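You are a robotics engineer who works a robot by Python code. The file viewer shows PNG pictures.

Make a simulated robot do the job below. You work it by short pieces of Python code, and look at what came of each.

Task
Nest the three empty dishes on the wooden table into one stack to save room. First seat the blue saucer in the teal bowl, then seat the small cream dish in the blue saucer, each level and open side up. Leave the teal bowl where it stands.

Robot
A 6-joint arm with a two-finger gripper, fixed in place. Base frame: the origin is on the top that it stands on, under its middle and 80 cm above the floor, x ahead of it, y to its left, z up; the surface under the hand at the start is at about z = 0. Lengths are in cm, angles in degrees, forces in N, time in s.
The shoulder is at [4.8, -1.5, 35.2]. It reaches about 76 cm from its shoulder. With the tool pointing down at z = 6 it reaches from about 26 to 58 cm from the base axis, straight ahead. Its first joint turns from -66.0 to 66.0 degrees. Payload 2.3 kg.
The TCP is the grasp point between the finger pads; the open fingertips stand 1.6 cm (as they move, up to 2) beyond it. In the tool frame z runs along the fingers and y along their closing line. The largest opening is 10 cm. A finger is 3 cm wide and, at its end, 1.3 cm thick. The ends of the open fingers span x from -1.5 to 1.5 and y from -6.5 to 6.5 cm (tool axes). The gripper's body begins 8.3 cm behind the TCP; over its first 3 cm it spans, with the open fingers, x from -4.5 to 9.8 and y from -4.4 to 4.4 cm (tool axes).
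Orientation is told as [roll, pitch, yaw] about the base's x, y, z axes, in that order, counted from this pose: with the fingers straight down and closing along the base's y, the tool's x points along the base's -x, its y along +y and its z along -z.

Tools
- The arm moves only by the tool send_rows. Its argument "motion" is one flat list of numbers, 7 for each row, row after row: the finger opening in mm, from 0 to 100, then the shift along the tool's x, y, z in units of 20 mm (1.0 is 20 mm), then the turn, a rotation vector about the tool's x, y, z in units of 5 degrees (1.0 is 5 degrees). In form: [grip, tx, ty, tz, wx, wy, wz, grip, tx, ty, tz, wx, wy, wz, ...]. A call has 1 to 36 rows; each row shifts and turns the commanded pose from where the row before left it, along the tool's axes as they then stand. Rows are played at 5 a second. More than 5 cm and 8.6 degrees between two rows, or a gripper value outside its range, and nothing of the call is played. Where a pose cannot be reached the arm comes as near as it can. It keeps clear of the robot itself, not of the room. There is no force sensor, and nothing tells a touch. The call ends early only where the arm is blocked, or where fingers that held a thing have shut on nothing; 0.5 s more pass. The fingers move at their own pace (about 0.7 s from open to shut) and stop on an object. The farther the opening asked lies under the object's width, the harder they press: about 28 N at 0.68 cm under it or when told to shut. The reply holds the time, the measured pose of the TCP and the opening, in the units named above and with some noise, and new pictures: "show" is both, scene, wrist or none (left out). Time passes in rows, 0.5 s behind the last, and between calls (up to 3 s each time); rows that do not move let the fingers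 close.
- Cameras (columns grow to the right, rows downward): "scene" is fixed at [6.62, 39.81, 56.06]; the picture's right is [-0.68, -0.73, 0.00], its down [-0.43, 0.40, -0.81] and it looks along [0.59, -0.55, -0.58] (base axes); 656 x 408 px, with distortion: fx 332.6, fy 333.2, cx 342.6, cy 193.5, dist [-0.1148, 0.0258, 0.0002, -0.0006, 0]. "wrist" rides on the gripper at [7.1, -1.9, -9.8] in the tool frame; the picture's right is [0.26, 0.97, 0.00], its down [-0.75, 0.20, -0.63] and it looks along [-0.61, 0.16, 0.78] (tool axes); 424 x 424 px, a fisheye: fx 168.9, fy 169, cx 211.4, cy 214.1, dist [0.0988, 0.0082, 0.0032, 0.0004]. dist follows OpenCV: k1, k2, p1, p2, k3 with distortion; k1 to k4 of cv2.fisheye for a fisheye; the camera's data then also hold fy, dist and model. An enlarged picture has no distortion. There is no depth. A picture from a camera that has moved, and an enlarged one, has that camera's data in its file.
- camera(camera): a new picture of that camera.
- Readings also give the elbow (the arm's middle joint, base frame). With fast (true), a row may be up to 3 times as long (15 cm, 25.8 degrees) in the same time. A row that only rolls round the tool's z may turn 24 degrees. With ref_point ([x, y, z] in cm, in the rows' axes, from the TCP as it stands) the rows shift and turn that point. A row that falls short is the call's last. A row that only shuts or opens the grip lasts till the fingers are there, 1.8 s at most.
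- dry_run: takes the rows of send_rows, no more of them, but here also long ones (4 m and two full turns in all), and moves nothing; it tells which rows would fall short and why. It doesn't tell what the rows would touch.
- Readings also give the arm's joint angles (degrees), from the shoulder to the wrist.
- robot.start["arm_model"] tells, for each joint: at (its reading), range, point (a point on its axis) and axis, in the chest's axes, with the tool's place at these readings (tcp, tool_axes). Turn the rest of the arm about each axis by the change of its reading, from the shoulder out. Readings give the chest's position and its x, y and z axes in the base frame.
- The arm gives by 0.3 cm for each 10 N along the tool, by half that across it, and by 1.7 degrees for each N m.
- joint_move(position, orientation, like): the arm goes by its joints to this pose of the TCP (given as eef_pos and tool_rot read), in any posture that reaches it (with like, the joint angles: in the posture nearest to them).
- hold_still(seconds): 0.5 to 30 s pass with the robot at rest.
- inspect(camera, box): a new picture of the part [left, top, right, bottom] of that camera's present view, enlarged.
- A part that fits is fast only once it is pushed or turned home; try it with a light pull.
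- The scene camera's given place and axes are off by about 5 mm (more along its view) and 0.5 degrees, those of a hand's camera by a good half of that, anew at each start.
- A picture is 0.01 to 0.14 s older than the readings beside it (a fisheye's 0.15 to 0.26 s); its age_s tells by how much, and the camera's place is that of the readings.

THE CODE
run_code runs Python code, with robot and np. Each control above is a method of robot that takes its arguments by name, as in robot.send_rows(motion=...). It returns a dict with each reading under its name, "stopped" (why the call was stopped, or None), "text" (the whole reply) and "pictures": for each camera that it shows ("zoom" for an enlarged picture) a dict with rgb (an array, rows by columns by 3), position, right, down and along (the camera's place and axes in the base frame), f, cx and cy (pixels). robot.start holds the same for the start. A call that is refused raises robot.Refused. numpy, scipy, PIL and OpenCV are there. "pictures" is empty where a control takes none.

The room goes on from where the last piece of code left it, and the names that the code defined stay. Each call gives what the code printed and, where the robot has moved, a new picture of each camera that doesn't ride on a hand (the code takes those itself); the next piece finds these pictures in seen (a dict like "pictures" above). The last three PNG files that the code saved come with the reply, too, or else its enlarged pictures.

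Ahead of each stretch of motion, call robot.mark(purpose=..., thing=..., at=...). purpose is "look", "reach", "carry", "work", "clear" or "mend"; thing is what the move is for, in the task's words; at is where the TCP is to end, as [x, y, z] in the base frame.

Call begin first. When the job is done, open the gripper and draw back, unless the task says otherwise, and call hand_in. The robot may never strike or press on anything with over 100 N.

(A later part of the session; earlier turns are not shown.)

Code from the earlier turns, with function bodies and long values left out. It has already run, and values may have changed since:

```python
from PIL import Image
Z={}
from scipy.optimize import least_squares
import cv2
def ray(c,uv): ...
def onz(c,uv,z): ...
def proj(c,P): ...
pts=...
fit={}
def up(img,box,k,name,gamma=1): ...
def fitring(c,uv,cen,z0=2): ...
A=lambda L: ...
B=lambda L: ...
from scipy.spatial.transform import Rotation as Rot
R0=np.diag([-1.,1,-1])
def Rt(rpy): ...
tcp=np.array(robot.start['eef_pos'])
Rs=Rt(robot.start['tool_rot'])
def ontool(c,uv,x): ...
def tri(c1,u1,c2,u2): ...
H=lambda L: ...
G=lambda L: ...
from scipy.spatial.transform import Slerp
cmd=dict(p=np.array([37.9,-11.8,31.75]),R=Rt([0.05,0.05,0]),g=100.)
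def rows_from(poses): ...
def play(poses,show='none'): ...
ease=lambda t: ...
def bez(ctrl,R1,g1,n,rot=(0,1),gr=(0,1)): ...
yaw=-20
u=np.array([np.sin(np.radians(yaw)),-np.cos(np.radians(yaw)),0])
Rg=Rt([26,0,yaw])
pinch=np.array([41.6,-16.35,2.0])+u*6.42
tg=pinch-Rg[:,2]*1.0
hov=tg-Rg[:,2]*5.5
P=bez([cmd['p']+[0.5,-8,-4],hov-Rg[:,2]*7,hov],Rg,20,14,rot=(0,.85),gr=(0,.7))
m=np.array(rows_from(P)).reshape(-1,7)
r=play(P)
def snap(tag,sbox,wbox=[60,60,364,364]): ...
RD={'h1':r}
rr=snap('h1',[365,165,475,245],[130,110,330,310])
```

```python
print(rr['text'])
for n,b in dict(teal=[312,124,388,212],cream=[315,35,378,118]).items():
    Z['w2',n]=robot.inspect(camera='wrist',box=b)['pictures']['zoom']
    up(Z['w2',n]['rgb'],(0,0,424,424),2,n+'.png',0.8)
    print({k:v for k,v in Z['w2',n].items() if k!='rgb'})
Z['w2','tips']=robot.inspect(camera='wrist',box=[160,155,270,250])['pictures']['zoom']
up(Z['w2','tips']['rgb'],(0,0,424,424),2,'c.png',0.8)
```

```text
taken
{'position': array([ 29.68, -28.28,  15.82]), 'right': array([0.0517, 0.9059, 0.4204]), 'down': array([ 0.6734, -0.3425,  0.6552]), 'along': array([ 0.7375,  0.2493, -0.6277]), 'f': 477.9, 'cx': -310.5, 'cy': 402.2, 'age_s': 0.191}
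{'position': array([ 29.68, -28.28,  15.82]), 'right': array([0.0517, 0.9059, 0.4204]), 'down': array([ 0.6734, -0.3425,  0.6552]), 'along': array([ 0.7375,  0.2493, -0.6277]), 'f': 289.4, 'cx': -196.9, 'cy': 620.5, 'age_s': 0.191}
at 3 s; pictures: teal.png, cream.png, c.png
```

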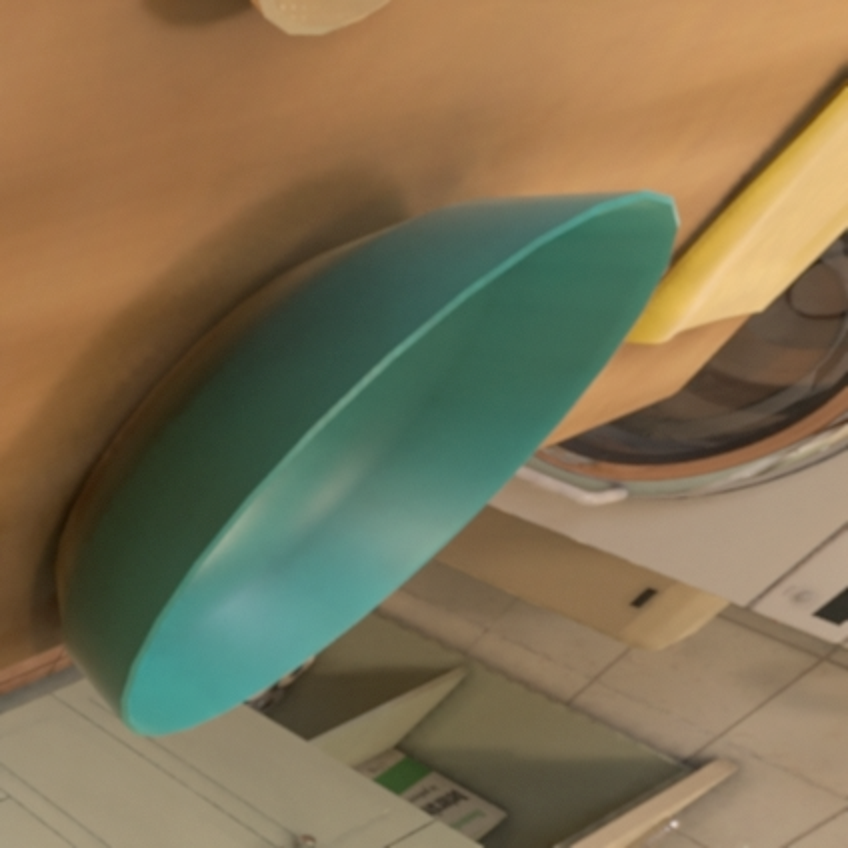

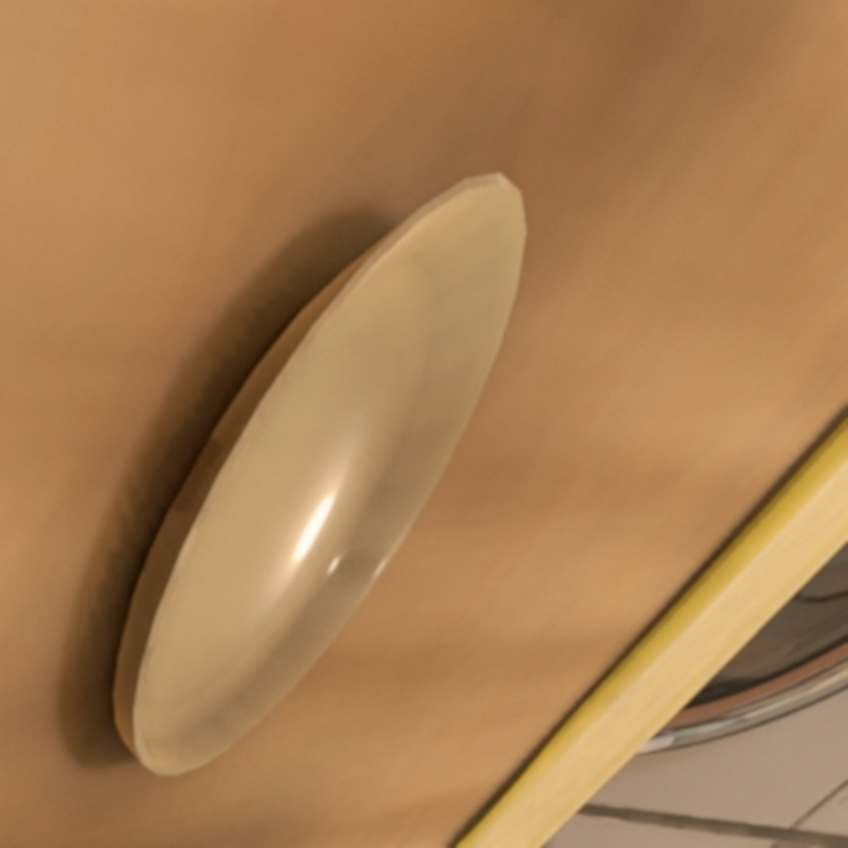

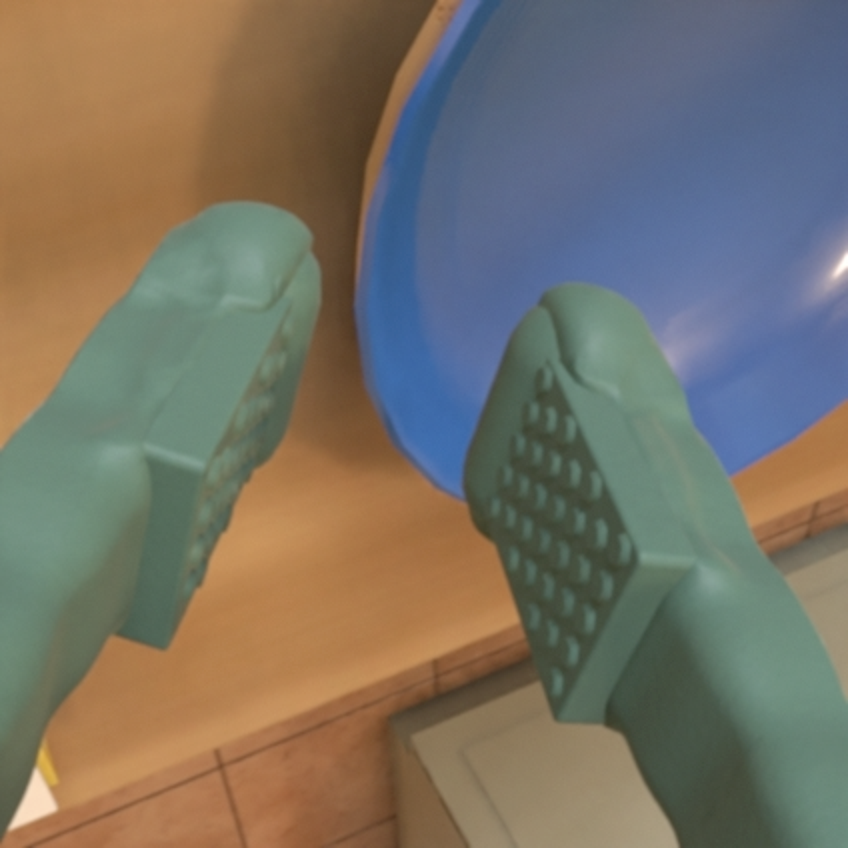

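```python
Z['w2','blue']=Z['w','h1']
pts['w2','blue']=H([(314,345),(322,298),(340,252),(367,203),(405,158),(450,118),(500,88),(548,75),(590,77),(625,94),(648,122),(657,160),(656,205),(644,250),(622,298),(590,344),(550,384),(510,413),(355,432),(333,410),(319,382)])
pts['w2','teal']=H([(122,712),(131,672),(160,615),(215,537),(300,441),(390,353),(465,290),(540,238),(600,205),(645,191),(672,198),(679,225),(668,272),(635,335),(585,398),(520,470),(440,553),(360,620),(280,681),(210,721),(160,735),(135,730)])
pts['w2','cream']=H([(134,735),(139,675),(158,600),(195,520),(250,420),(315,322),(370,257),(425,207),(468,180),(500,173),(521,192),(526,232),(516,295),(490,375),(445,470),(385,567),(320,660),(255,727),(205,764),(170,775),(144,765)])
Tool={'w':(tcp,Rs),'w2':(np.array(RD['h1']['eef_pos']),Rt(RD['h1']['tool_rot']))}
def corr(c,k,x):
    c=dict(c)
    if k=='s': dp=x[0:3];dR=Rot.from_rotvec(np.radians(x[3:6])).as_matrix()
    else:
        R=Tool[k][1] if isinstance(k,str) else k
        dp=R@x[6:9];dR=Rot.from_rotvec(R@np.radians(x[9:12])).as_matrix()
    c['position']=c['position']+dp
    for a in ['right','down','along']: c[a]=dR@c[a]
    return c
ang=np.linspace(0,2*np.pi,721)
def ringres(c,uv,p):
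    P=onz(c,uv,p[2]); e=np.hypot(P[:,0]-p[0],P[:,1]-p[1])-p[3]
    rad=np.c_[P[:,0]-p[0],P[:,1]-p[1],0*e];rad/=np.linalg.norm(rad,axis=1)[:,None]
    t=np.cross([0,0,1],rad); d=P-c['position'];L=np.linalg.norm(d,axis=1)
    n=np.cross(d,t);n/=np.linalg.norm(n,axis=1)[:,None]
    return e*np.abs((n*rad).sum(1))/L
names=['teal','blue','cream']
# tool features: pivot (x,y,z), pad top corner open (x,y,z), pad top corner at 2cm (y,z)
def toolobs(x):
    pv=x[24:27];pd=x[27:30];p2=np.r_[pd[0],x[30:32]]
    return [('w',Z['w','f1'],'w',H((508,627)),pv*[1,-1,1]),('w',Z['w','f2'],'w',H((424,605)),pv),
     ('s',Z['s','grip'],'w',G((634,160)),pv*[1,-1,1]),('s',Z['s','grip'],'w',G((426,234)),pv),
     ('w',Z['w','f1'],'w',H((586,240)),pd*[1,-1,1]),('w',Z['w','f1'],'w',H((584,343)),pd*[-1,-1,1]),
     ('w',Z['w','f2'],'w',H((324,206)),pd),('w',Z['w','f2'],'w',H((257,291)),pd*[-1,1,1]),
     ('s',Z['s','grip'],'w',G((603,432)),pd*[1,-1,1]),('s',Z['s','grip'],'w',G((511,406)),pd*[-1,-1,1]),
     ('w2',Z['w2','tips'],'w2',H((204,467)),p2*[1,-1,1]),('w2',Z['w2','tips'],'w2',H((166,649)),p2*[-1,-1,1]),
     ('w2',Z['w2','tips'],'w2',H((638,558)),p2),('w2',Z['w2','tips'],'w2',H((557,721)),p2*[-1,1,1]),
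     ('s',Z['s','h1'],'w2',H((1177,57)),pv*[1,-1,1]),('s',Z['s','h1'],'w2',H((1015,229)),p2*[1,-1,1]),('s',Z['s','h1'],'w2',H((965,184)),p2*[-1,-1,1])]
def full(x):
    r=[x[0:3]/.4,x[3:6]/.35,x[6:9]/.2,x[9:12]/.25]
    for i,n in enumerate(names):
        for k in ['s']+list(Tool):
            if (k,n) in pts: r.append(ringres(corr(Z[k,n],k,x),pts[k,n],x[12+4*i:16+4*i])/(0.001 if k=='s' else 0.003))
    for k,c,t,uv,pt in toolobs(x):
        c=corr(c,k,x);Pw=Tool[t][0]+Tool[t][1]@pt;d=Pw-c['position'];d/=np.linalg.norm(d)
        r.append((d-ray(c,uv)[0])/(0.001 if k=='s' else 0.005))
    return np.concatenate(r)
x0=np.r_[np.zeros(12),fit['teal'],fit['blue'],fit['cream'],1.25,3.2,-7.5,1.05,4.25,-2.2,1.7,-2.2]
o=least_squares(full,x0);X=o.x;sd=np.sqrt(np.diag(np.linalg.inv(o.jac.T@o.jac)))
print(np.std(o.fun));print(X[:12].round(2));print(X[12:24].reshape(3,4).round(2),sd[12:24].round(2));print(X[24:].round(2))
# teal base silhouette
c=corr(Z['w2','teal'],'w2',X)
for z in [-.3,0,.3]:
    print(z,np.hypot(*(onz(c,H([(62,530),(100,455),(160,380),(225,315),(290,268),(340,247)]),z)[:,:2]-X[12:14]).T).round(2))
print(fitring(corr(Z['s','teal2'],'s',X),A([(245,520),(262,450),(330,372),(420,322),(540,302),(650,315),(750,360),(815,430),(838,500)]),X[12:14]))
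```

```text
0.6030198215315562
[-0.65  0.28  0.03  0.08  0.09  0.32 -0.07 -0.02 -0.08 -0.29  0.08  0.09]
[[ 46.81   9.15   4.76   8.5 ]
 [ 41.72 -16.24   2.21   6.97]
 [ 29.53  -0.51   1.55   5.01]] [0.11 0.07 0.1  0.02 0.06 0.05 0.1  0.02 0.09 0.06 0.11 0.02]
[ 1.25  3.18 -7.5   1.03  4.31 -2.13  1.87 -1.89]
-0.3 [6.05 6.16 6.04 6.05 6.02 6.02]
0 [6.56 6.79 6.68 6.61 6.41 6.21]
0.3 [7.1  7.43 7.33 7.19 6.86 6.48]
(array([-0.02,  5.9 ]), np.float64(0.047))
at 3 s; pictures: none, as the robot has not moved
```

```python
c2=robot.inspect(camera='wrist',box=[130,110,330,310])['pictures']['zoom']
for c in [Z['w','h1'],c2]: print({k:v for k,v in c.items() if k!='rgb'})
print(np.abs(c2['rgb'].astype(float)-Z['w','h1']['rgb']).mean())
r=robot.hold_still(seconds=0.5);print(r['text']);RD['h2']=r
c3=robot.inspect(camera='wrist',box=[130,110,330,310])['pictures']['zoom']
print({k:v for k,v in c3.items() if k!='rgb'})
print(np.abs(c3['rgb'].astype(float)-Z['w','h1']['rgb']).mean())
up(c3['rgb'],(0,0,424,424),2,'b.png')
s3=robot.inspect(camera='scene',box=[365,165,475,245])['pictures']['zoom']
up(s3['rgb'],(0,0,656,412),2,'c.png',0.8)
```

```text
{'position': array([ 29.68, -28.28,  15.82]), 'right': array([0.0517, 0.9059, 0.4204]), 'down': array([ 0.6734, -0.3425,  0.6552]), 'along': array([ 0.7375,  0.2493, -0.6277]), 'f': 287.6, 'cx': 165.9, 'cy': 222.2, 'age_s': 0.191}
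{'position': array([ 29.68, -28.28,  15.82]), 'right': array([0.0517, 0.9059, 0.4204]), 'down': array([ 0.6734, -0.3425,  0.6552]), 'along': array([ 0.7375,  0.2493, -0.6277]), 'f': 287.6, 'cx': 165.9, 'cy': 222.2, 'age_s': 0.191}
0.8345997241011036
clock: 3.6
eef_pos: [38.43, -25.04, 8.02]
tool_rot: [25.7, -0.2, -19.8]
finger_gap: 1.98
joint angles: [43.8, 64.3, 0.0, 81.2, 31.4, 49.8, -47.7]
elbow: [23.93, -23.06, 45.63]
chest position: [-0.18, 0.14, 35.21]
chest axes: [[1.0, 0.0, 0.0], [0.0, 1.0, 0.0], [0.0, 0.0, 1.0]]
{'position': array([ 29.68, -28.28,  15.82]), 'right': array([0.0514, 0.9062, 0.4197]), 'down': array([ 0.6735, -0.3418,  0.6555]), 'along': array([ 0.7375,  0.2491, -0.6279]), 'f': 287.6, 'cx': 165.9, 'cy': 222.2, 'age_s': 0.2}
3.7290925002966655
at 4 s; pictures: scene, b.png, c.png
```

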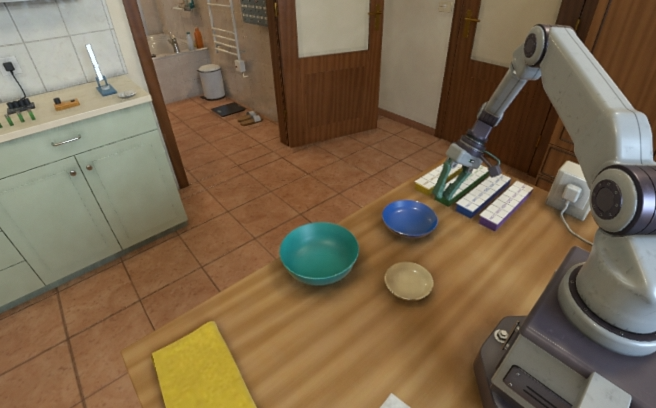

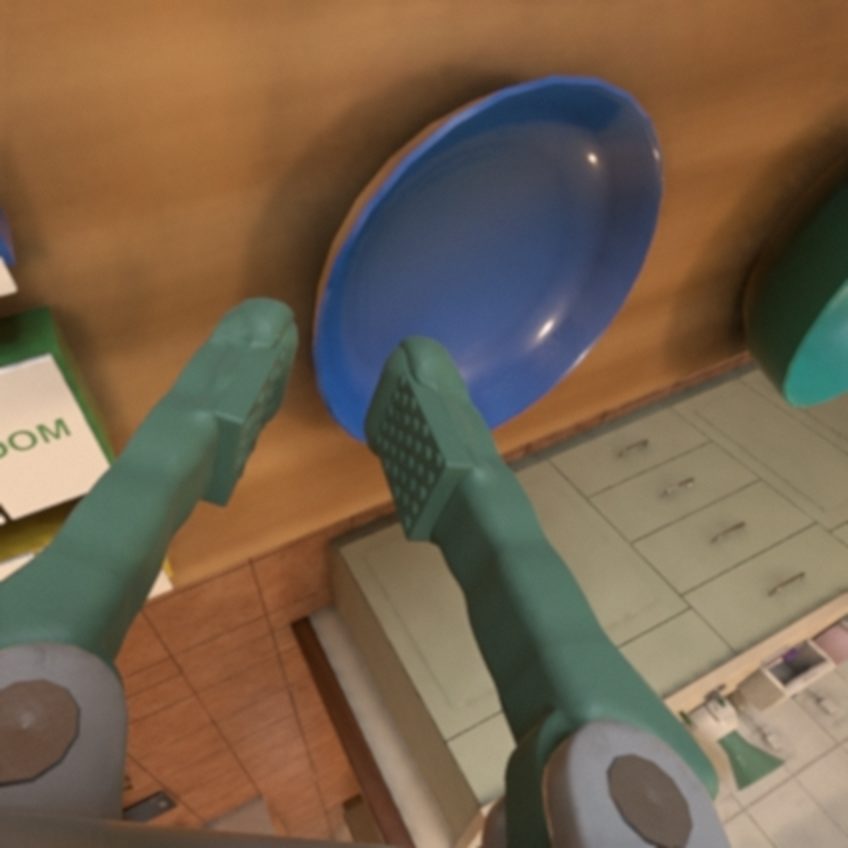

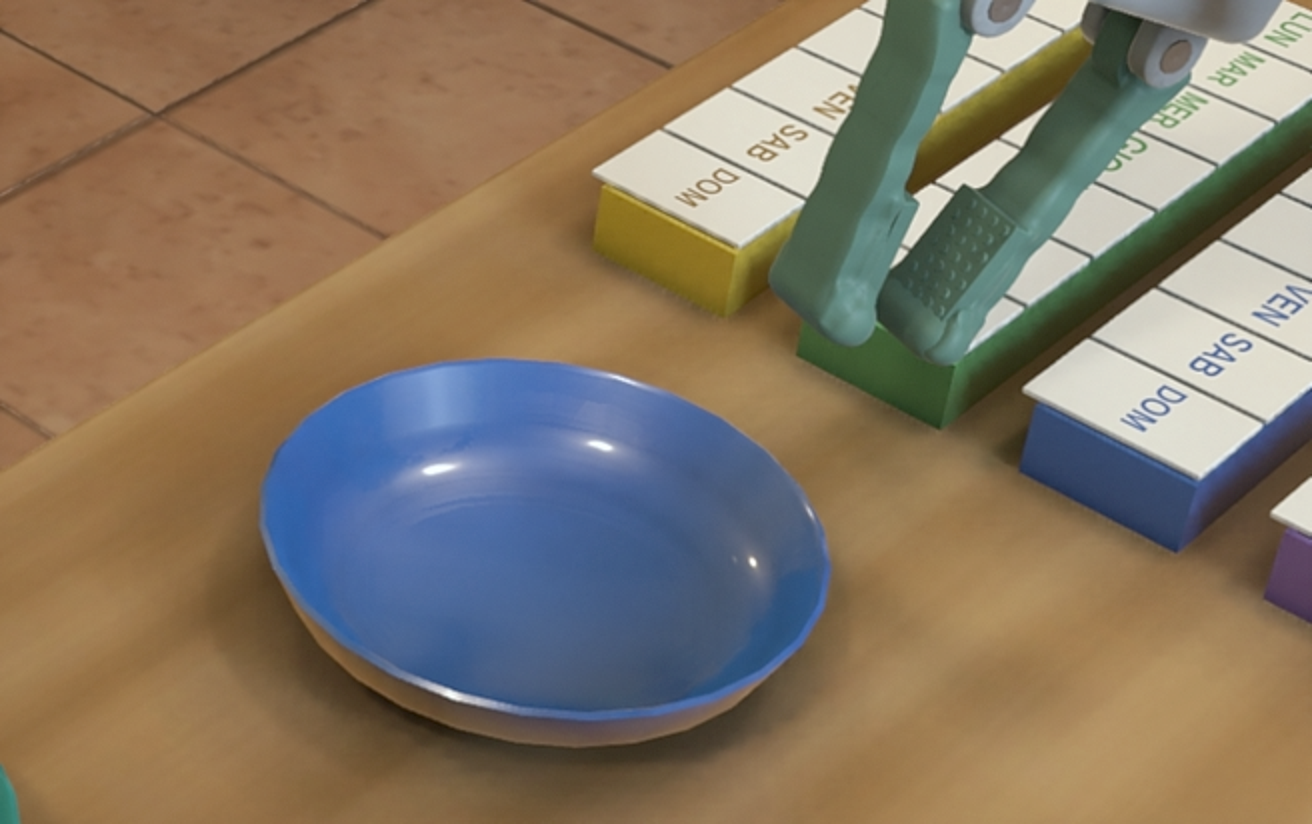

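```python
new={'blue':c3}
for n,b in dict(teal=[312,124,388,212],cream=[315,35,378,118]).items():
    new[n]=robot.inspect(camera='wrist',box=b)['pictures']['zoom']
def draw(c,name,uvs=[],k=2,g=0.8,lines=[]):
    im=np.array(Image.fromarray(c['rgb']).resize((c['rgb'].shape[1]*k,c['rgb'].shape[0]*k),Image.BICUBIC))
    im=((im/255.)**g*255).astype(np.uint8)
    for p in uvs: cv2.circle(im,tuple(int(round(v)) for v in (np.array(p)+.5)*k-.5),2,(255,0,0),-1)
    for L in lines:
        for p in L: cv2.circle(im,tuple(int(round(v)) for v in np.clip((np.array(p)+.5)*k-.5,-9999,9999)),1,(255,255,0),-1)
    Image.fromarray(im).save(name)
for n in names:
    a=cv2.cvtColor(Z['w2',n]['rgb'],cv2.COLOR_RGB2GRAY).astype(np.float32);b=cv2.cvtColor(new[n]['rgb'],cv2.COLOR_RGB2GRAY).astype(np.float32)
    if n!='cream':
        a=Z['w2',n]['rgb'][...,2].astype(np.float32);b=new[n]['rgb'][...,2].astype(np.float32)
    mask=np.zeros(a.shape,np.uint8);cv2.polylines(mask,[np.round(pts['w2',n]).astype(np.int32)],True,255,16)
    if n=='blue': mask[160:,176:256]=0
    cc,Wm=cv2.findTransformECC(a,b,np.eye(2,3,dtype=np.float32),cv2.MOTION_AFFINE,(3,200,1e-6),mask,5)
    q=np.c_[pts['w2',n],np.ones(len(pts['w2',n]))]@Wm.T
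    print(n,cc,(q-pts['w2',n]).mean(0)); pts['w2',n]=q;Z['w2',n]=new[n]
    draw(new[n],n+'.png',q)
o=least_squares(full,x0);X=o.x;sd=np.sqrt(np.diag(np.linalg.inv(o.jac.T@o.jac)))
print(np.std(o.fun));print(X[:12].round(2));print(X[12:24].reshape(3,4).round(2),sd[12:24].round(2));print(X[24:].round(2))
print(fitring(corr(Z['s','teal2'],'s',X),A([(245,520),(262,450),(330,372),(420,322),(540,302),(650,315),(750,360),(815,430),(838,500)]),X[12:14]))
```

```text
teal 0.9971571985986467 [5.68494819 1.8047049 ]
blue 0.9990424097877607 [1.14629245 1.56420129]
cream 0.9983338120278594 [ 7.3890921  -3.64740434]
0.5531058087427997
[-0.36 -0.15 -0.16  0.1   0.08  0.28 -0.16  0.05  0.03 -0.06  0.06  0.19]
[[ 46.85   8.89   4.86   8.45]
 [ 41.78 -16.36   2.32   6.95]
 [ 29.65  -0.69   1.7    4.98]] [0.11 0.07 0.1  0.02 0.06 0.05 0.1  0.02 0.09 0.06 0.1  0.02]
[ 1.26  3.12 -7.44  1.02  4.25 -2.12  1.84 -1.91]
(array([0.1 , 5.87]), np.float64(0.047))
at 4 s; pictures: teal.png, blue.png, cream.png
```

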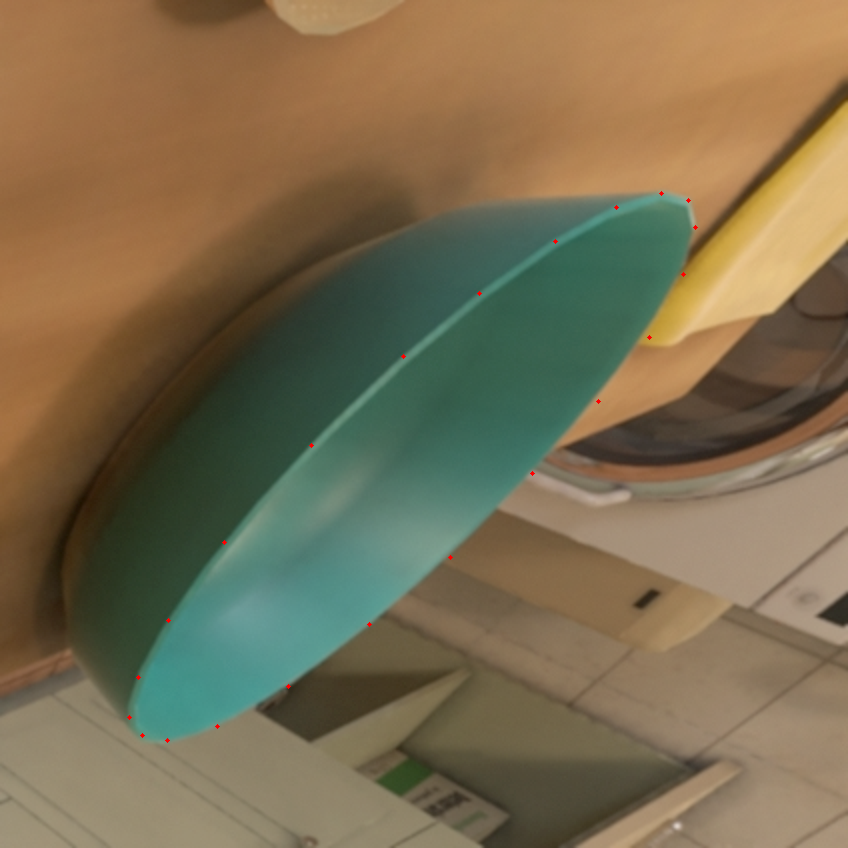

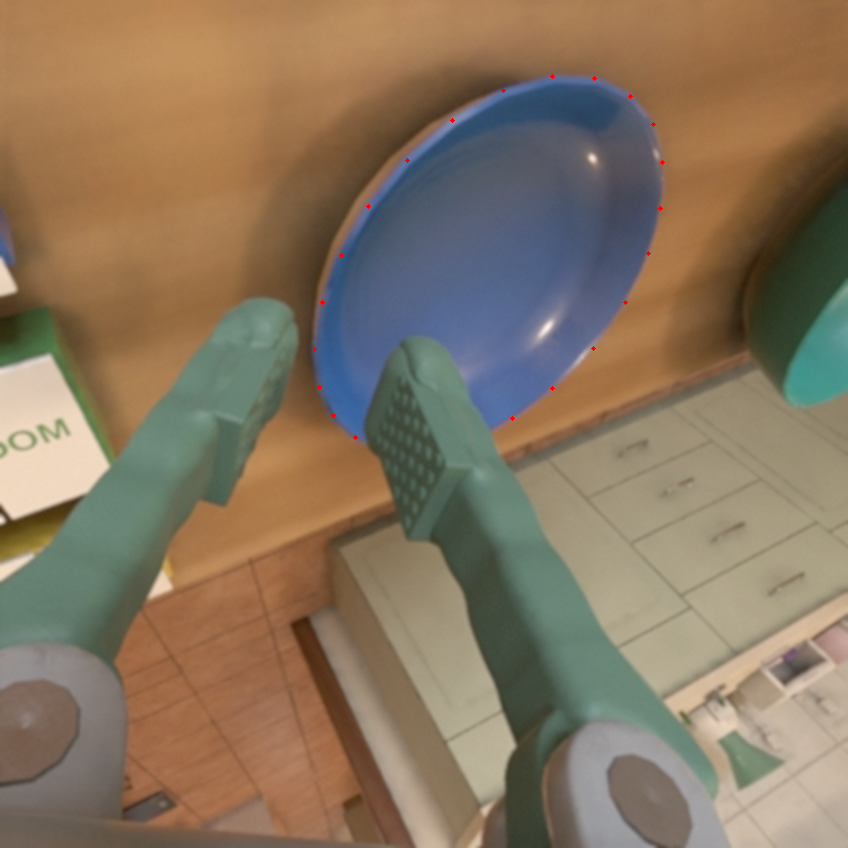

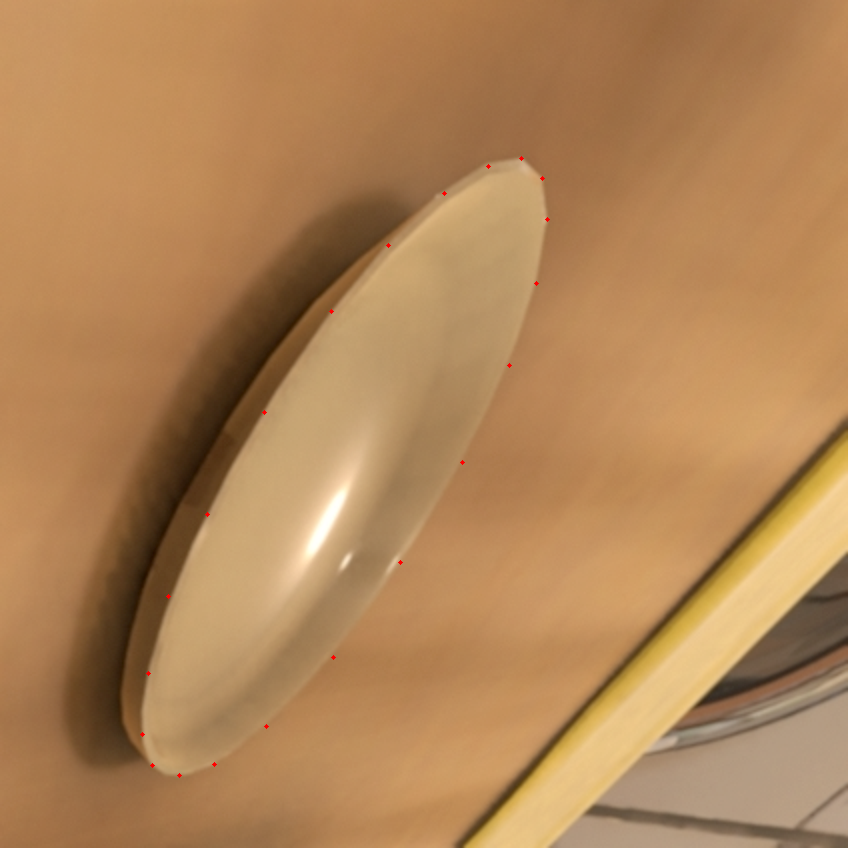

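```python
cs=corr(s3,'s',X);cw=corr(c3,'w2',X)
for a,b in [((941,429),(50,310)),((1020,470),(16,259)),((1023,390),(18,290)),((952,370),(51,353))]:
    print([v.round(2) for v in tri(cs,H(a),cw,H(b))])
ct=corr(Z['w2','tips'],'w2',X)
def ont(c,uv,x,T):
    d=ray(c,uv)@T[1]; p=(np.array(c['position'])-T[0])@T[1]
    return p+d*((x-p[0])/d[:,0])[:,None]
def linedist(c,uv,T,a,b):
    d=ray(c,uv)@T[1]; p=(np.array(c['position'])-T[0])@T[1]
    S=np.linspace(a,b,41)-p
    return np.linalg.norm(np.cross(d[:,None,:],S[None]),axis=2).min(1)
om=H([(200,213),(222,203),(250,201),(280,208),(302,222),(312,243),(321,280),(318,320),(300,390),(280,440)])
op=H([(541,298),(555,286),(578,282),(605,288),(630,302),(648,328),(515,335),(490,390),(466,460),(465,495)])
sm=H([(942,364),(958,359),(925,357),(900,339),(880,320),(878,298),(968,345)])
sp=H([(850,346),(866,341),(876,325),(830,338),(800,316),(775,292),(770,275)])
def f(p):
    y,z,r,h=p;T=Tool['w2']
    return np.r_[linedist(ct,om,T,[-h,-y,z],[h,-y,z]),linedist(ct,op,T,[-h,y,z],[h,y,z]),linedist(cs,sm,T,[-h,-y,z],[h,-y,z]),linedist(cs,sp,T,[-h,y,z],[h,y,z])]-r
q=least_squares(f,[1.6,1.2,.65,.85]);print(q.x.round(2),q.fun.round(2))
print(ont(ct,H([(204,467),(290,303),(638,558),(550,362)]),1.02,Tool['w2']).round(2))
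```

```text
[array([ 38.69, -30.13,  -0.11]), array([ 38.73, -30.13,  -0.09])]
[array([ 36.39, -30.37,  -0.3 ]), array([ 3.707e+01, -3.032e+01,  1.000e-02])]
[array([ 36.82, -30.31,   2.17]), array([ 36.79, -30.31,   2.16])]
[array([ 38.89, -30.38,   1.65]), array([ 38.93, -30.38,   1.67])]
[1.76 1.29 0.72 0.97] [ 0.13  0.1   0.05  0.02 -0.   -0.08 -0.11 -0.07 -0.07 -0.15  0.1   0.12
  0.07 -0.   -0.05 -0.1   0.12  0.17  0.15  0.05 -0.01 -0.02 -0.06  0.01
 -0.01 -0.34 -0.05  0.02  0.04 -0.01 -0.05  0.04  0.02 -0.03]
[[ 1.02 -1.93 -1.89]
 [ 1.02 -1.43  0.93]
 [ 1.02  1.68 -1.93]
 [ 1.02  1.22  0.93]]
at 4 s; pictures: none, as the robot has not moved
```

```python
Cb=np.array([41.78,-16.36,0]);Ct=np.array([46.85,8.89,0]);Cc=np.array([29.65,-0.69,0])
Rg=Rt([24.3,0.2,yaw-0.2])
pinch=Cb+u*6.38+[0,0,1.52]
tg=pinch-Rg[:,2]*1.06
print(tg)
robot.mark(purpose='reach',thing='blue saucer',at=[float(x) for x in tg])
P=bez([tg+[0,-0.02,-0.15]],Rg,12,7,rot=(0,.7))
P=[(p,R,12.) for p,R,g in P]+[P[-1]]
r=play(P);RD['g1']=r
Z['w','g1']=robot.inspect(camera='wrist',box=[150,100,340,270])['pictures']['zoom'];draw(Z['w','g1'],'a.png')
Z['s','g1']=robot.inspect(camera='scene',box=[375,180,465,245])['pictures']['zoom'];draw(Z['s','g1'],'b.png')
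```

```text
[ 39.45045546 -22.76577892   2.48608159]
clock: 5.3
eef_pos: [39.42, -22.77, 2.32]
tool_rot: [24.3, -0.1, -20.1]
finger_gap: 1.21
joint angles: [40.5, 72.0, 0.0, 79.8, 34.9, 42.8, -49.3]
elbow: [25.86, -22.14, 42.1]
joints allow a turn about the tool's z of: [220.0, -120.0]
chest position: [-0.18, 0.14, 35.21]
chest axes: [[1.0, 0.0, 0.0], [0.0, 1.0, 0.0], [0.0, 0.0, 1.0]]
cmd [ 39.45 -22.79   2.34] [ 24.3   0.2 -20.2] stopped None
at 5 s; pictures: scene, a.png, b.png
```

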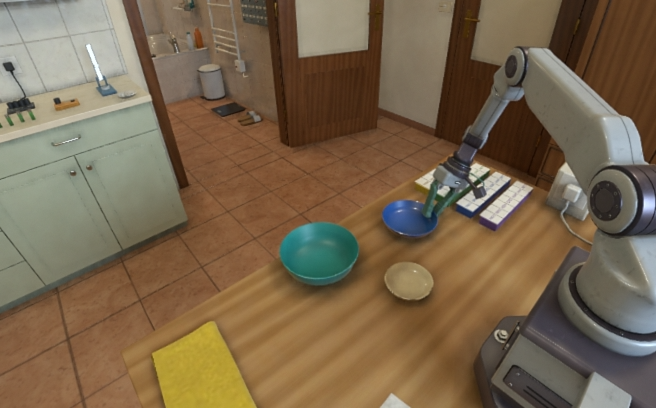

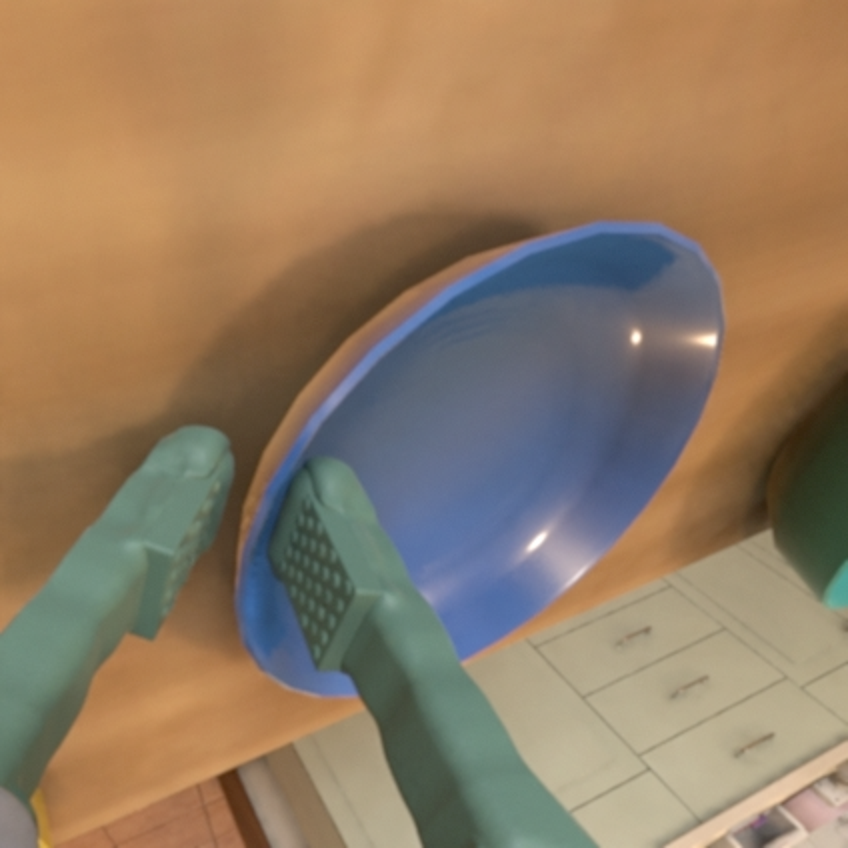

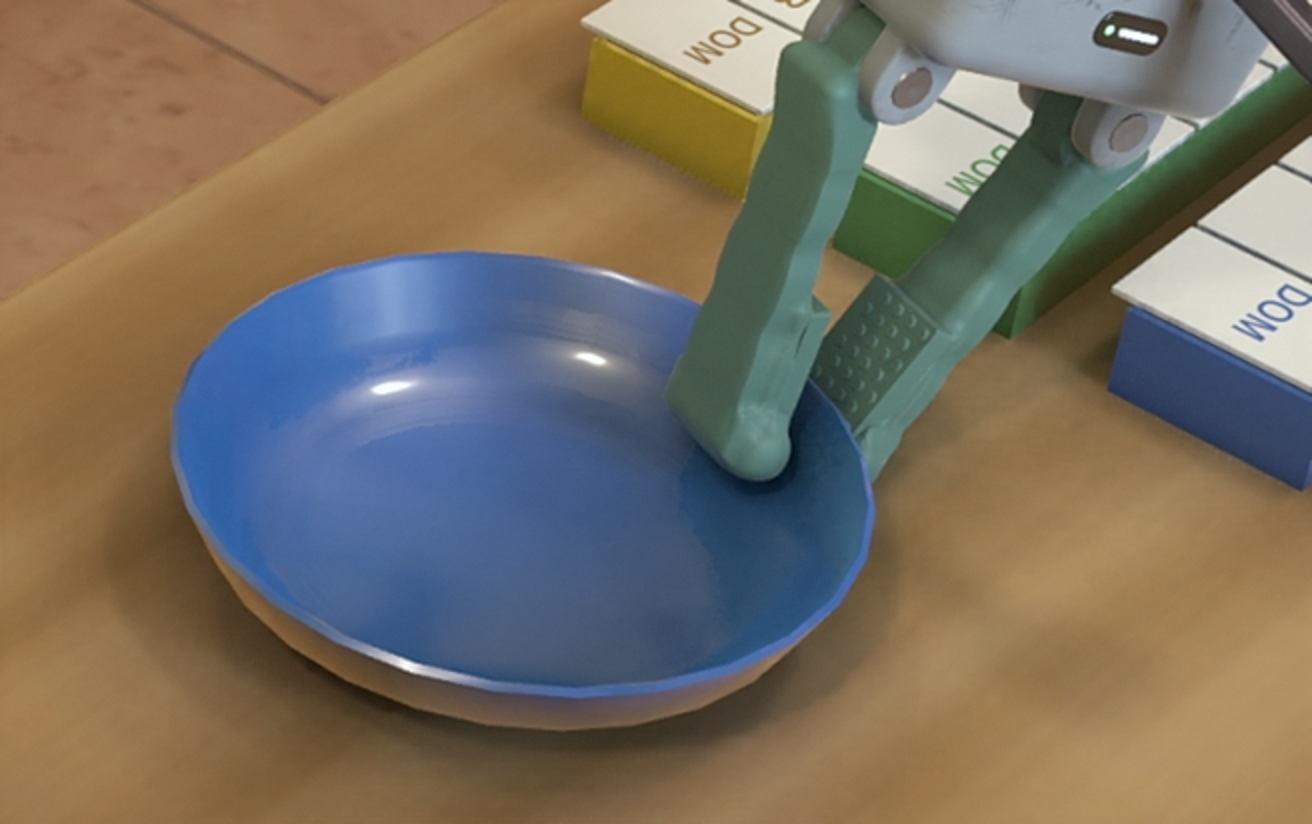

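```python
def fit3d(obs,R,p0):
    # obs: list of (cam, uv, weight); returns centre and normal of a circle of radius R
    def f(p):
        n=np.array([p[3],p[4],1.]);n/=np.linalg.norm(n);out=[]
        for c,uv,wt in obs:
            d=ray(c,uv);t=((p[:3]-c['position'])@n)/(d@n);Q=c['position']+d*t[:,None]-p[:3]
            rr=np.linalg.norm(Q,axis=1);rad=Q/rr[:,None];nn=np.cross(d,np.cross(n,rad));nn/=np.linalg.norm(nn,axis=1)[:,None]
            out.append((rr-R)*np.abs((nn*rad).sum(1))*wt)
        return np.concatenate(out)
    o=least_squares(f,np.r_[p0,0,0]);n=np.r_[o.x[3:],1];n/=np.linalg.norm(n)
    print('centre',o.x[:3].round(2),'normal',n.round(3),'tilt',np.degrees(np.arccos(n[2])).round(1),'rms',np.std(o.fun).round(3))
    return o.x[:3],n
def cw_(c,r): return corr(c,'t',X) if Tool.update(t=(np.array(r['eef_pos']),Rt(r['tool_rot']))) is None else None
fit3d([(corr(Z['s','g1'],'s',X),H([(171,455),(174,410),(193,362),(268,296),(335,268),(465,251),(605,270),(680,295),(852,432),(874,510),(867,560),(838,605),(790,645),(720,676),(580,697),(430,678),(290,615),(200,530)]),1),
 (cw_(Z['w','g1'],r),H([(600,222),(660,224),(697,243),(719,280),(724,330),(712,395),(680,462),(620,540),(540,612),(480,652),(325,696),(265,672),(241,635),(236,595)]),1)],6.95,Cb+[0,0,2.3])
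robot.mark(purpose='reach',thing='blue saucer',at=[float(x) for x in cmd['p']])
r=play([(cmd['p'],cmd['R'],0.)]);RD['g2']=r
Z['s','g2']=robot.inspect(camera='scene',box=[375,180,465,245])['pictures']['zoom'];draw(Z['s','g2'],'b.png')
Z['w','g2']=robot.inspect(camera='wrist',box=[150,100,340,270])['pictures']['zoom'];draw(Z['w','g2'],'a.png')
```

```text
centre [ 41.81 -16.39   2.26] normal [0.006 0.004 1.   ] tilt 0.4 rms 0.07
clock: 5.9
eef_pos: [39.48, -22.89, 2.34]
tool_rot: [24.3, 0.0, -20.1]
finger_gap: 0.28
joint angles: [40.4, 72.0, 0.0, 79.5, 34.7, 43.0, -49.0]
elbow: [25.86, -22.14, 42.1]
joints allow a turn about the tool's z of: [220.0, -120.0]
chest position: [-0.18, 0.14, 35.21]
chest axes: [[1.0, 0.0, 0.0], [0.0, 1.0, 0.0], [0.0, 0.0, 1.0]]
cmd [ 39.45 -22.79   2.34] [ 24.3   0.2 -20.2] stopped None
at 6 s; pictures: scene, b.png, a.png
```

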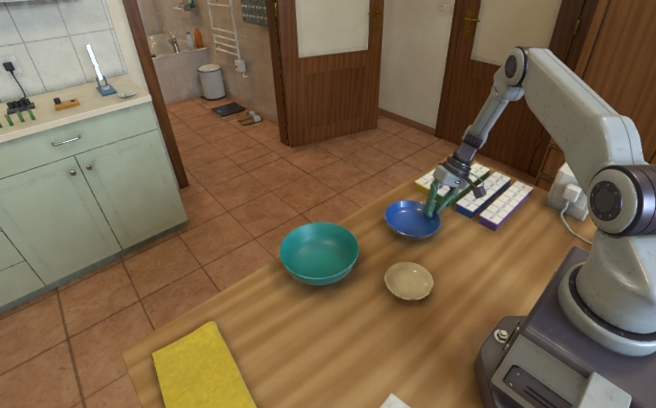

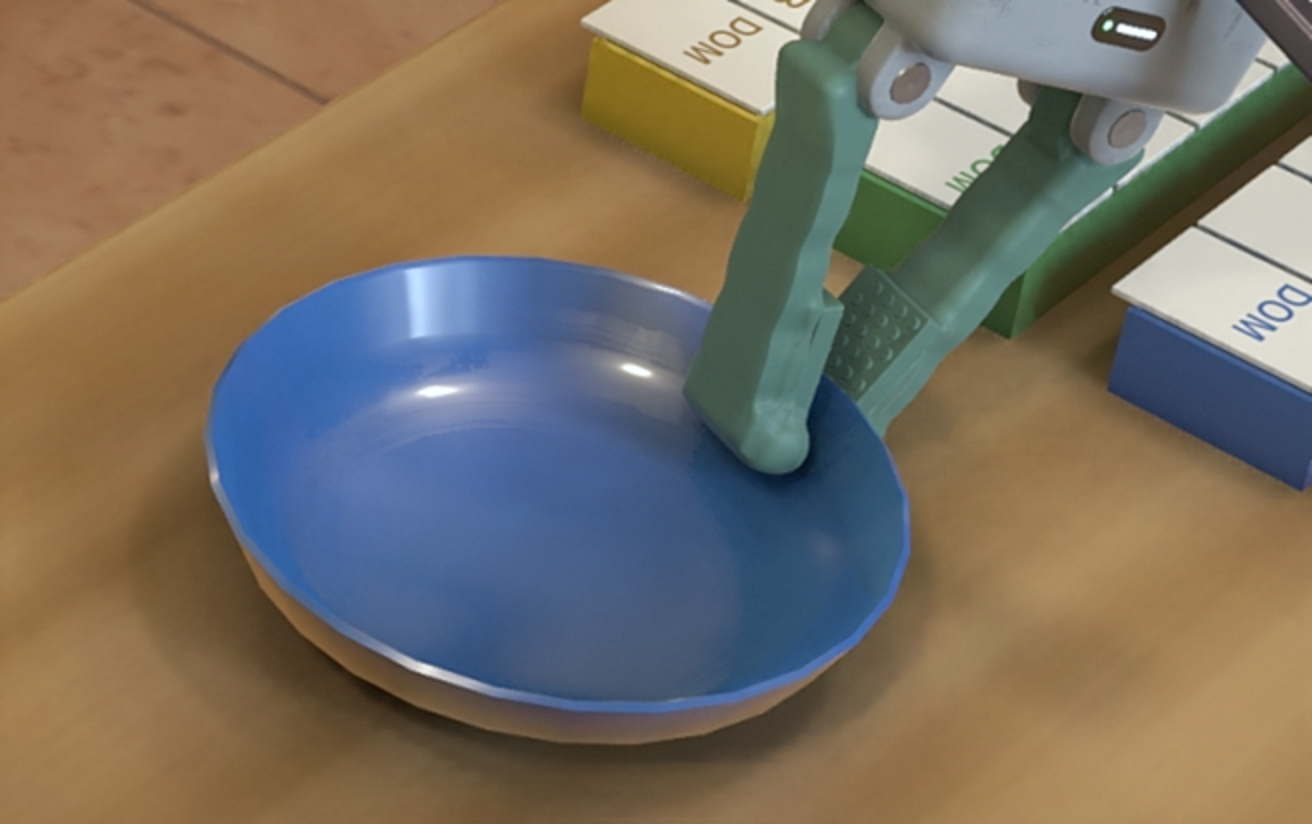

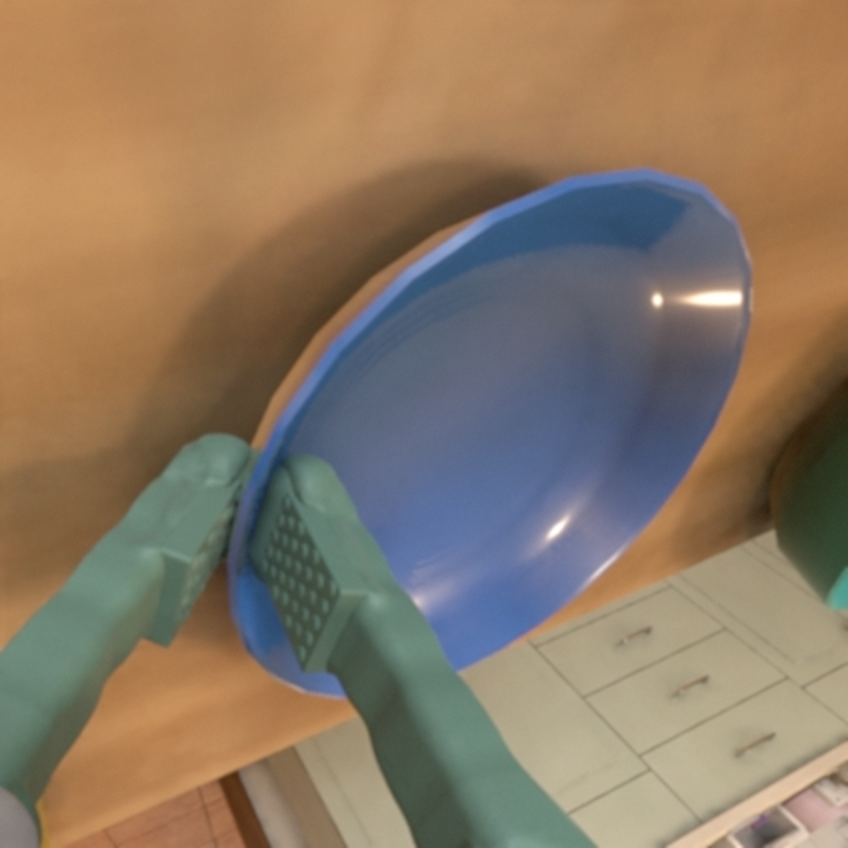

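```python
fit3d([(corr(Z['s','g2'],'s',X),H([(206,440),(215,385),(243,340),(290,303),(355,275),(475,255),(610,268),(680,290),(882,437),(906,490),(910,545),(895,598),(857,643),(800,679),(722,703),(630,712),(530,704),(420,672),(300,600),(212,485)]),1),
 (cw_(Z['w','g2'],r),H([(572,176),(645,168),(702,183),(738,220),(753,272),(748,340),(724,418),(680,492),(620,562),(545,623),(480,660),(325,696),(262,668),(240,640),(228,585)]),1)],6.95,Cb+[0,0,2.3])
robot.mark(purpose='carry',thing='blue saucer',at=[float(x) for x in Ct+u*5.9+[0,0,3.6]])
P=bez([cmd['p']+[0,0,3],cmd['p']+[0.3,1.2,6.5]],Rt([27,0.2,-20.2]),0,7)
r=play(P+[P[-1]]);RD['l1']=r
Z['s','l1']=robot.inspect(camera='scene',box=[372,160,472,245])['pictures']['zoom'];draw(Z['s','l1'],'b.png')
Z['w','l1']=robot.inspect(camera='wrist',box=[150,100,340,270])['pictures']['zoom'];draw(Z['w','l1'],'a.png')
```

```text
centre [ 41.05 -16.53   2.53] normal [-0.043 -0.024  0.999] tilt 2.8 rms 0.051
clock: 7.6
eef_pos: [39.88, -21.56, 9.06]
tool_rot: [27.0, 0.4, -20.2]
finger_gap: 0.28
joint angles: [40.0, 61.8, 0.0, 85.3, 34.6, 48.5, -46.5]
elbow: [24.78, -20.85, 46.89]
joints allow a turn about the tool's z of: [220.0, -120.0]
chest position: [-0.18, 0.14, 35.21]
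chest axes: [[1.0, 0.0, 0.0], [0.0, 1.0, 0.0], [0.0, 0.0, 1.0]]
cmd [ 39.75 -21.59   8.84] [ 27.    0.2 -20.2] stopped None
at 8 s; pictures: scene, b.png, a.png
```

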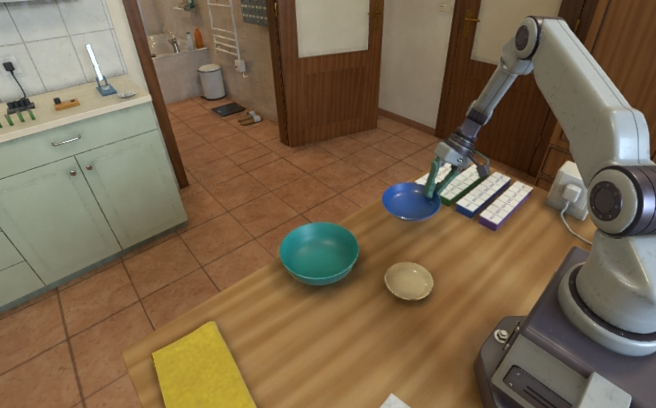

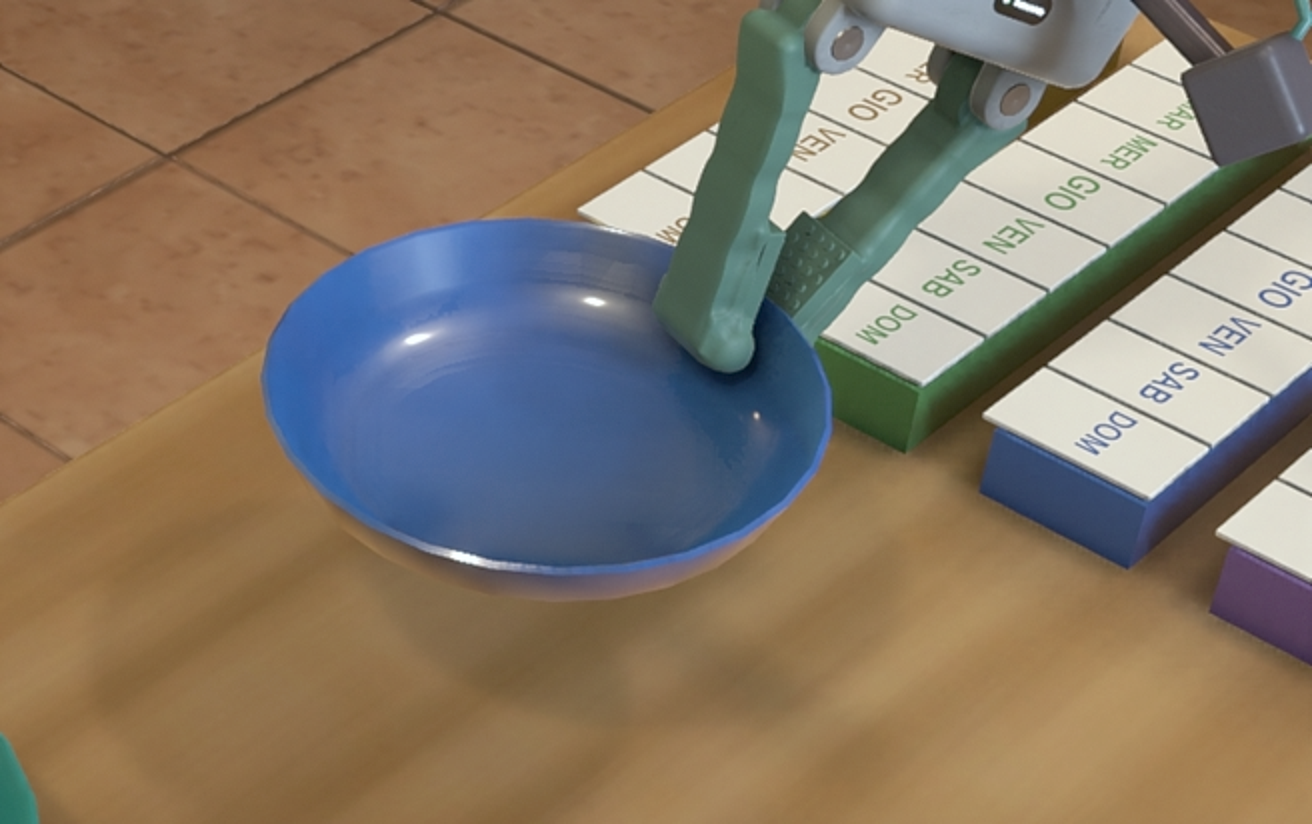

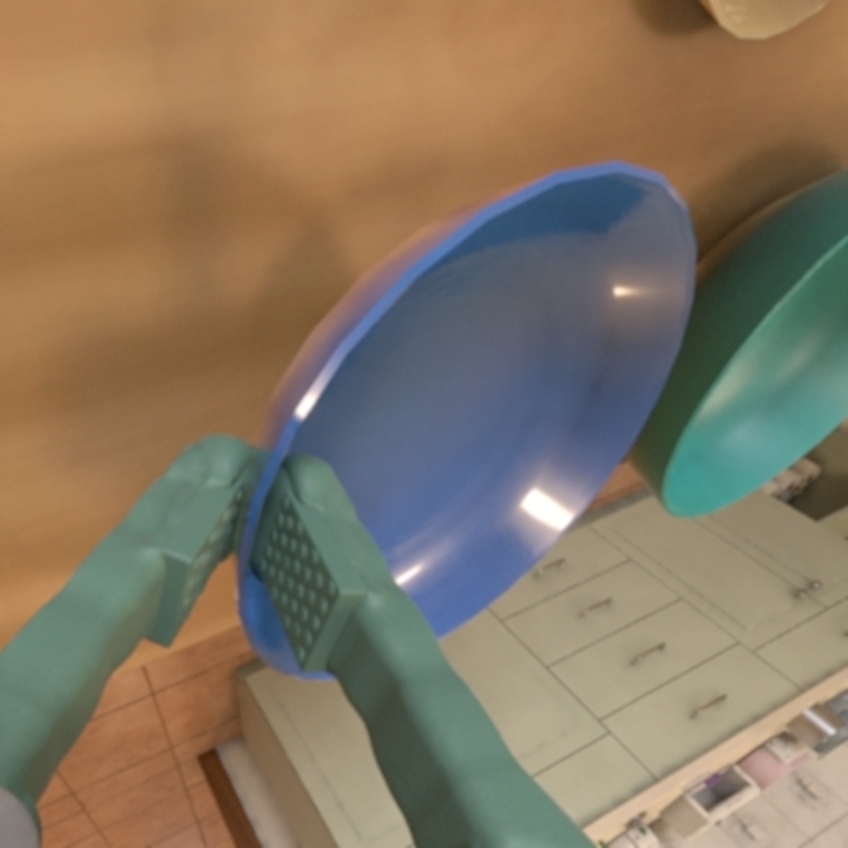

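```python
cb,nb=fit3d([(corr(Z['s','l1'],'s',X),H([(261,380),(270,338),(300,295),(350,258),(410,233),(470,221),(530,218),(600,225),(660,240),(812,345),(829,385),(832,425),(817,472),(785,508),(735,540),(670,564),(590,575),(500,571),(420,550),(345,510),(295,465),(268,415)]),1),
 (cw_(Z['w','l1'],r),H([(555,172),(615,161),(660,172),(686,202),(697,250),(692,310),(672,375),(635,445),(580,518),(520,580),(460,626),(315,679),(275,670),(250,643),(238,600)]),1)],6.95,Cb+[0,0,8])
def inhand(c,n,r):
    R=Rt(r['tool_rot']);return (c-r['eef_pos'])@R,n@R
cbt,nbt=inhand(cb,nb,r);print(cbt.round(2),nbt.round(3),np.degrees(np.arctan2(nbt[1],-nbt[2])))
```

```text
centre [ 41.38 -15.11   8.55] normal [0.002 0.065 0.998] tilt 3.7 rms 0.053
[0.81 5.62 3.44] [ 0.028  0.508 -0.861] 30.531178197189924
at 8 s; pictures: none, as the robot has not moved
```

```python
from scipy.optimize import minimize
def sdprof(prof,r,z):
    # signed distance to a dish's inner profile, >0 in free air
    Pq=np.c_[r,z];best=np.full(len(Pq),1e9)
    for a,b in zip(prof[:-1],prof[1:]):
        a=np.array(a);b=np.array(b);t=np.clip((Pq-a)@(b-a)/((b-a)@(b-a)),0,1)
        best=np.minimum(best,np.linalg.norm(Pq-a-t[:,None]*(b-a),axis=1))
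    pr=np.array(prof);return best*np.sign(z-np.interp(r,pr[:,0],pr[:,1]))
tealin=[(0,.2),(5.8,.2),(7.33,1.95),(8.17,4.88),(8.45,4.88),(8.46,0),(30,0)]
blueout=[(4.85,-2.35),(6.32,-1.43),(6.95,0)]
def dishpts(prof,c,n,N=48):
    a=np.linspace(0,2*np.pi,N,endpoint=False);e1=np.cross(n,[1,0,0]);e1/=np.linalg.norm(e1);e2=np.cross(n,e1)
    return np.concatenate([c+n*z+r*(np.outer(np.cos(a),e1)+np.outer(np.sin(a),e2)) for r,z in prof])
def fingerpts(g,side=-1):
    # sphere centres (radius .72) along a finger, tool axes
    yc=g/2+.74;L=8.83;a=np.arcsin((yc-3.15)/L);out=[]
    for s in np.linspace(0,6,25):
        for x in (-.85,0,.85): out.append([x*(1 if s<.6 else .7),side*(3.15+(L-s)*np.sin(a)),-7.44+(L-s)*np.cos(a)])
    return np.array(out)
pz=np.array([0,0,1.06])
def clear(p,R,ct_,nt_,g,outp,inp,C):
    D=dishpts(outp,p+R@ct_,R@nt_)-C;F=p+fingerpts(g)@R.T-C
    return sdprof(inp,np.hypot(D[:,0],D[:,1]),D[:,2]),sdprof(inp,np.hypot(F[:,0],F[:,1]),F[:,2])-.72
def hinge(c,n,d):
    Q=Rot.from_rotvec([-np.radians(d),0,0]).as_matrix();return pz+Q@(c-pz),Q@n
for g in [0.3,1.0]:
  for d in [0,8,16,25]:
    c_,n_=hinge(cbt,nbt,d)
    def unpack(x): return np.array(x[:3]),Rt([x[3]*10,0,0])
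    def cons(x):
        a,b=clear(*unpack(x),c_,n_,g,blueout,tealin,np.zeros(3));return np.r_[a,b]
    q=minimize(lambda x:(unpack(x)[0]+unpack(x)[1]@c_)[2],[.8,-6.3,6,2],constraints=dict(type='ineq',fun=cons),method='SLSQP')
    p,R=unpack(q.x);print(g,d,'tcp',p.round(2),'lean',round(q.x[3]*10,1),'centre',(p+R@c_).round(2),'drop',round(q.fun-2.55,2),'tilt',np.degrees(np.arcsin((R@n_)[1])).round(1))
```

```text
0.3 0 tcp [ 0.68 -5.98  5.08] lean 18.0 centre [-0.13  0.43  3.55] drop 1.0 tilt 12.5
0.3 8 tcp [ 0.71 -5.92  4.76] lean 12.0 centre [-0.11  0.4   3.41] drop 0.86 tilt 10.6
0.3 16 tcp [ 0.74 -5.86  4.36] lean 6.3 centre [-0.08  0.36  3.23] drop 0.68 tilt 8.3
0.3 25 tcp [ 0.79 -5.66  3.53] lean 2.9 centre [-0.02  0.48  2.99] drop 0.44 tilt 2.7
1.0 0 tcp [ 0.66 -5.88  5.43] lean 16.1 centre [-0.15  0.48  3.69] drop 1.14 tilt 14.4
1.0 8 tcp [ 0.68 -5.82  5.17] lean 9.7 centre [-0.13  0.44  3.57] drop 1.02 tilt 12.8
1.0 16 tcp [ 0.7  -5.72  4.86] lean 3.9 centre [-0.12  0.45  3.47] drop 0.92 tilt 10.7
1.0 25 tcp [ 0.7  -5.49  4.28] lean -0.5 centre [-0.11  0.61  3.39] drop 0.84 tilt 6.0
at 8 s; pictures: none, as the robot has not moved
```

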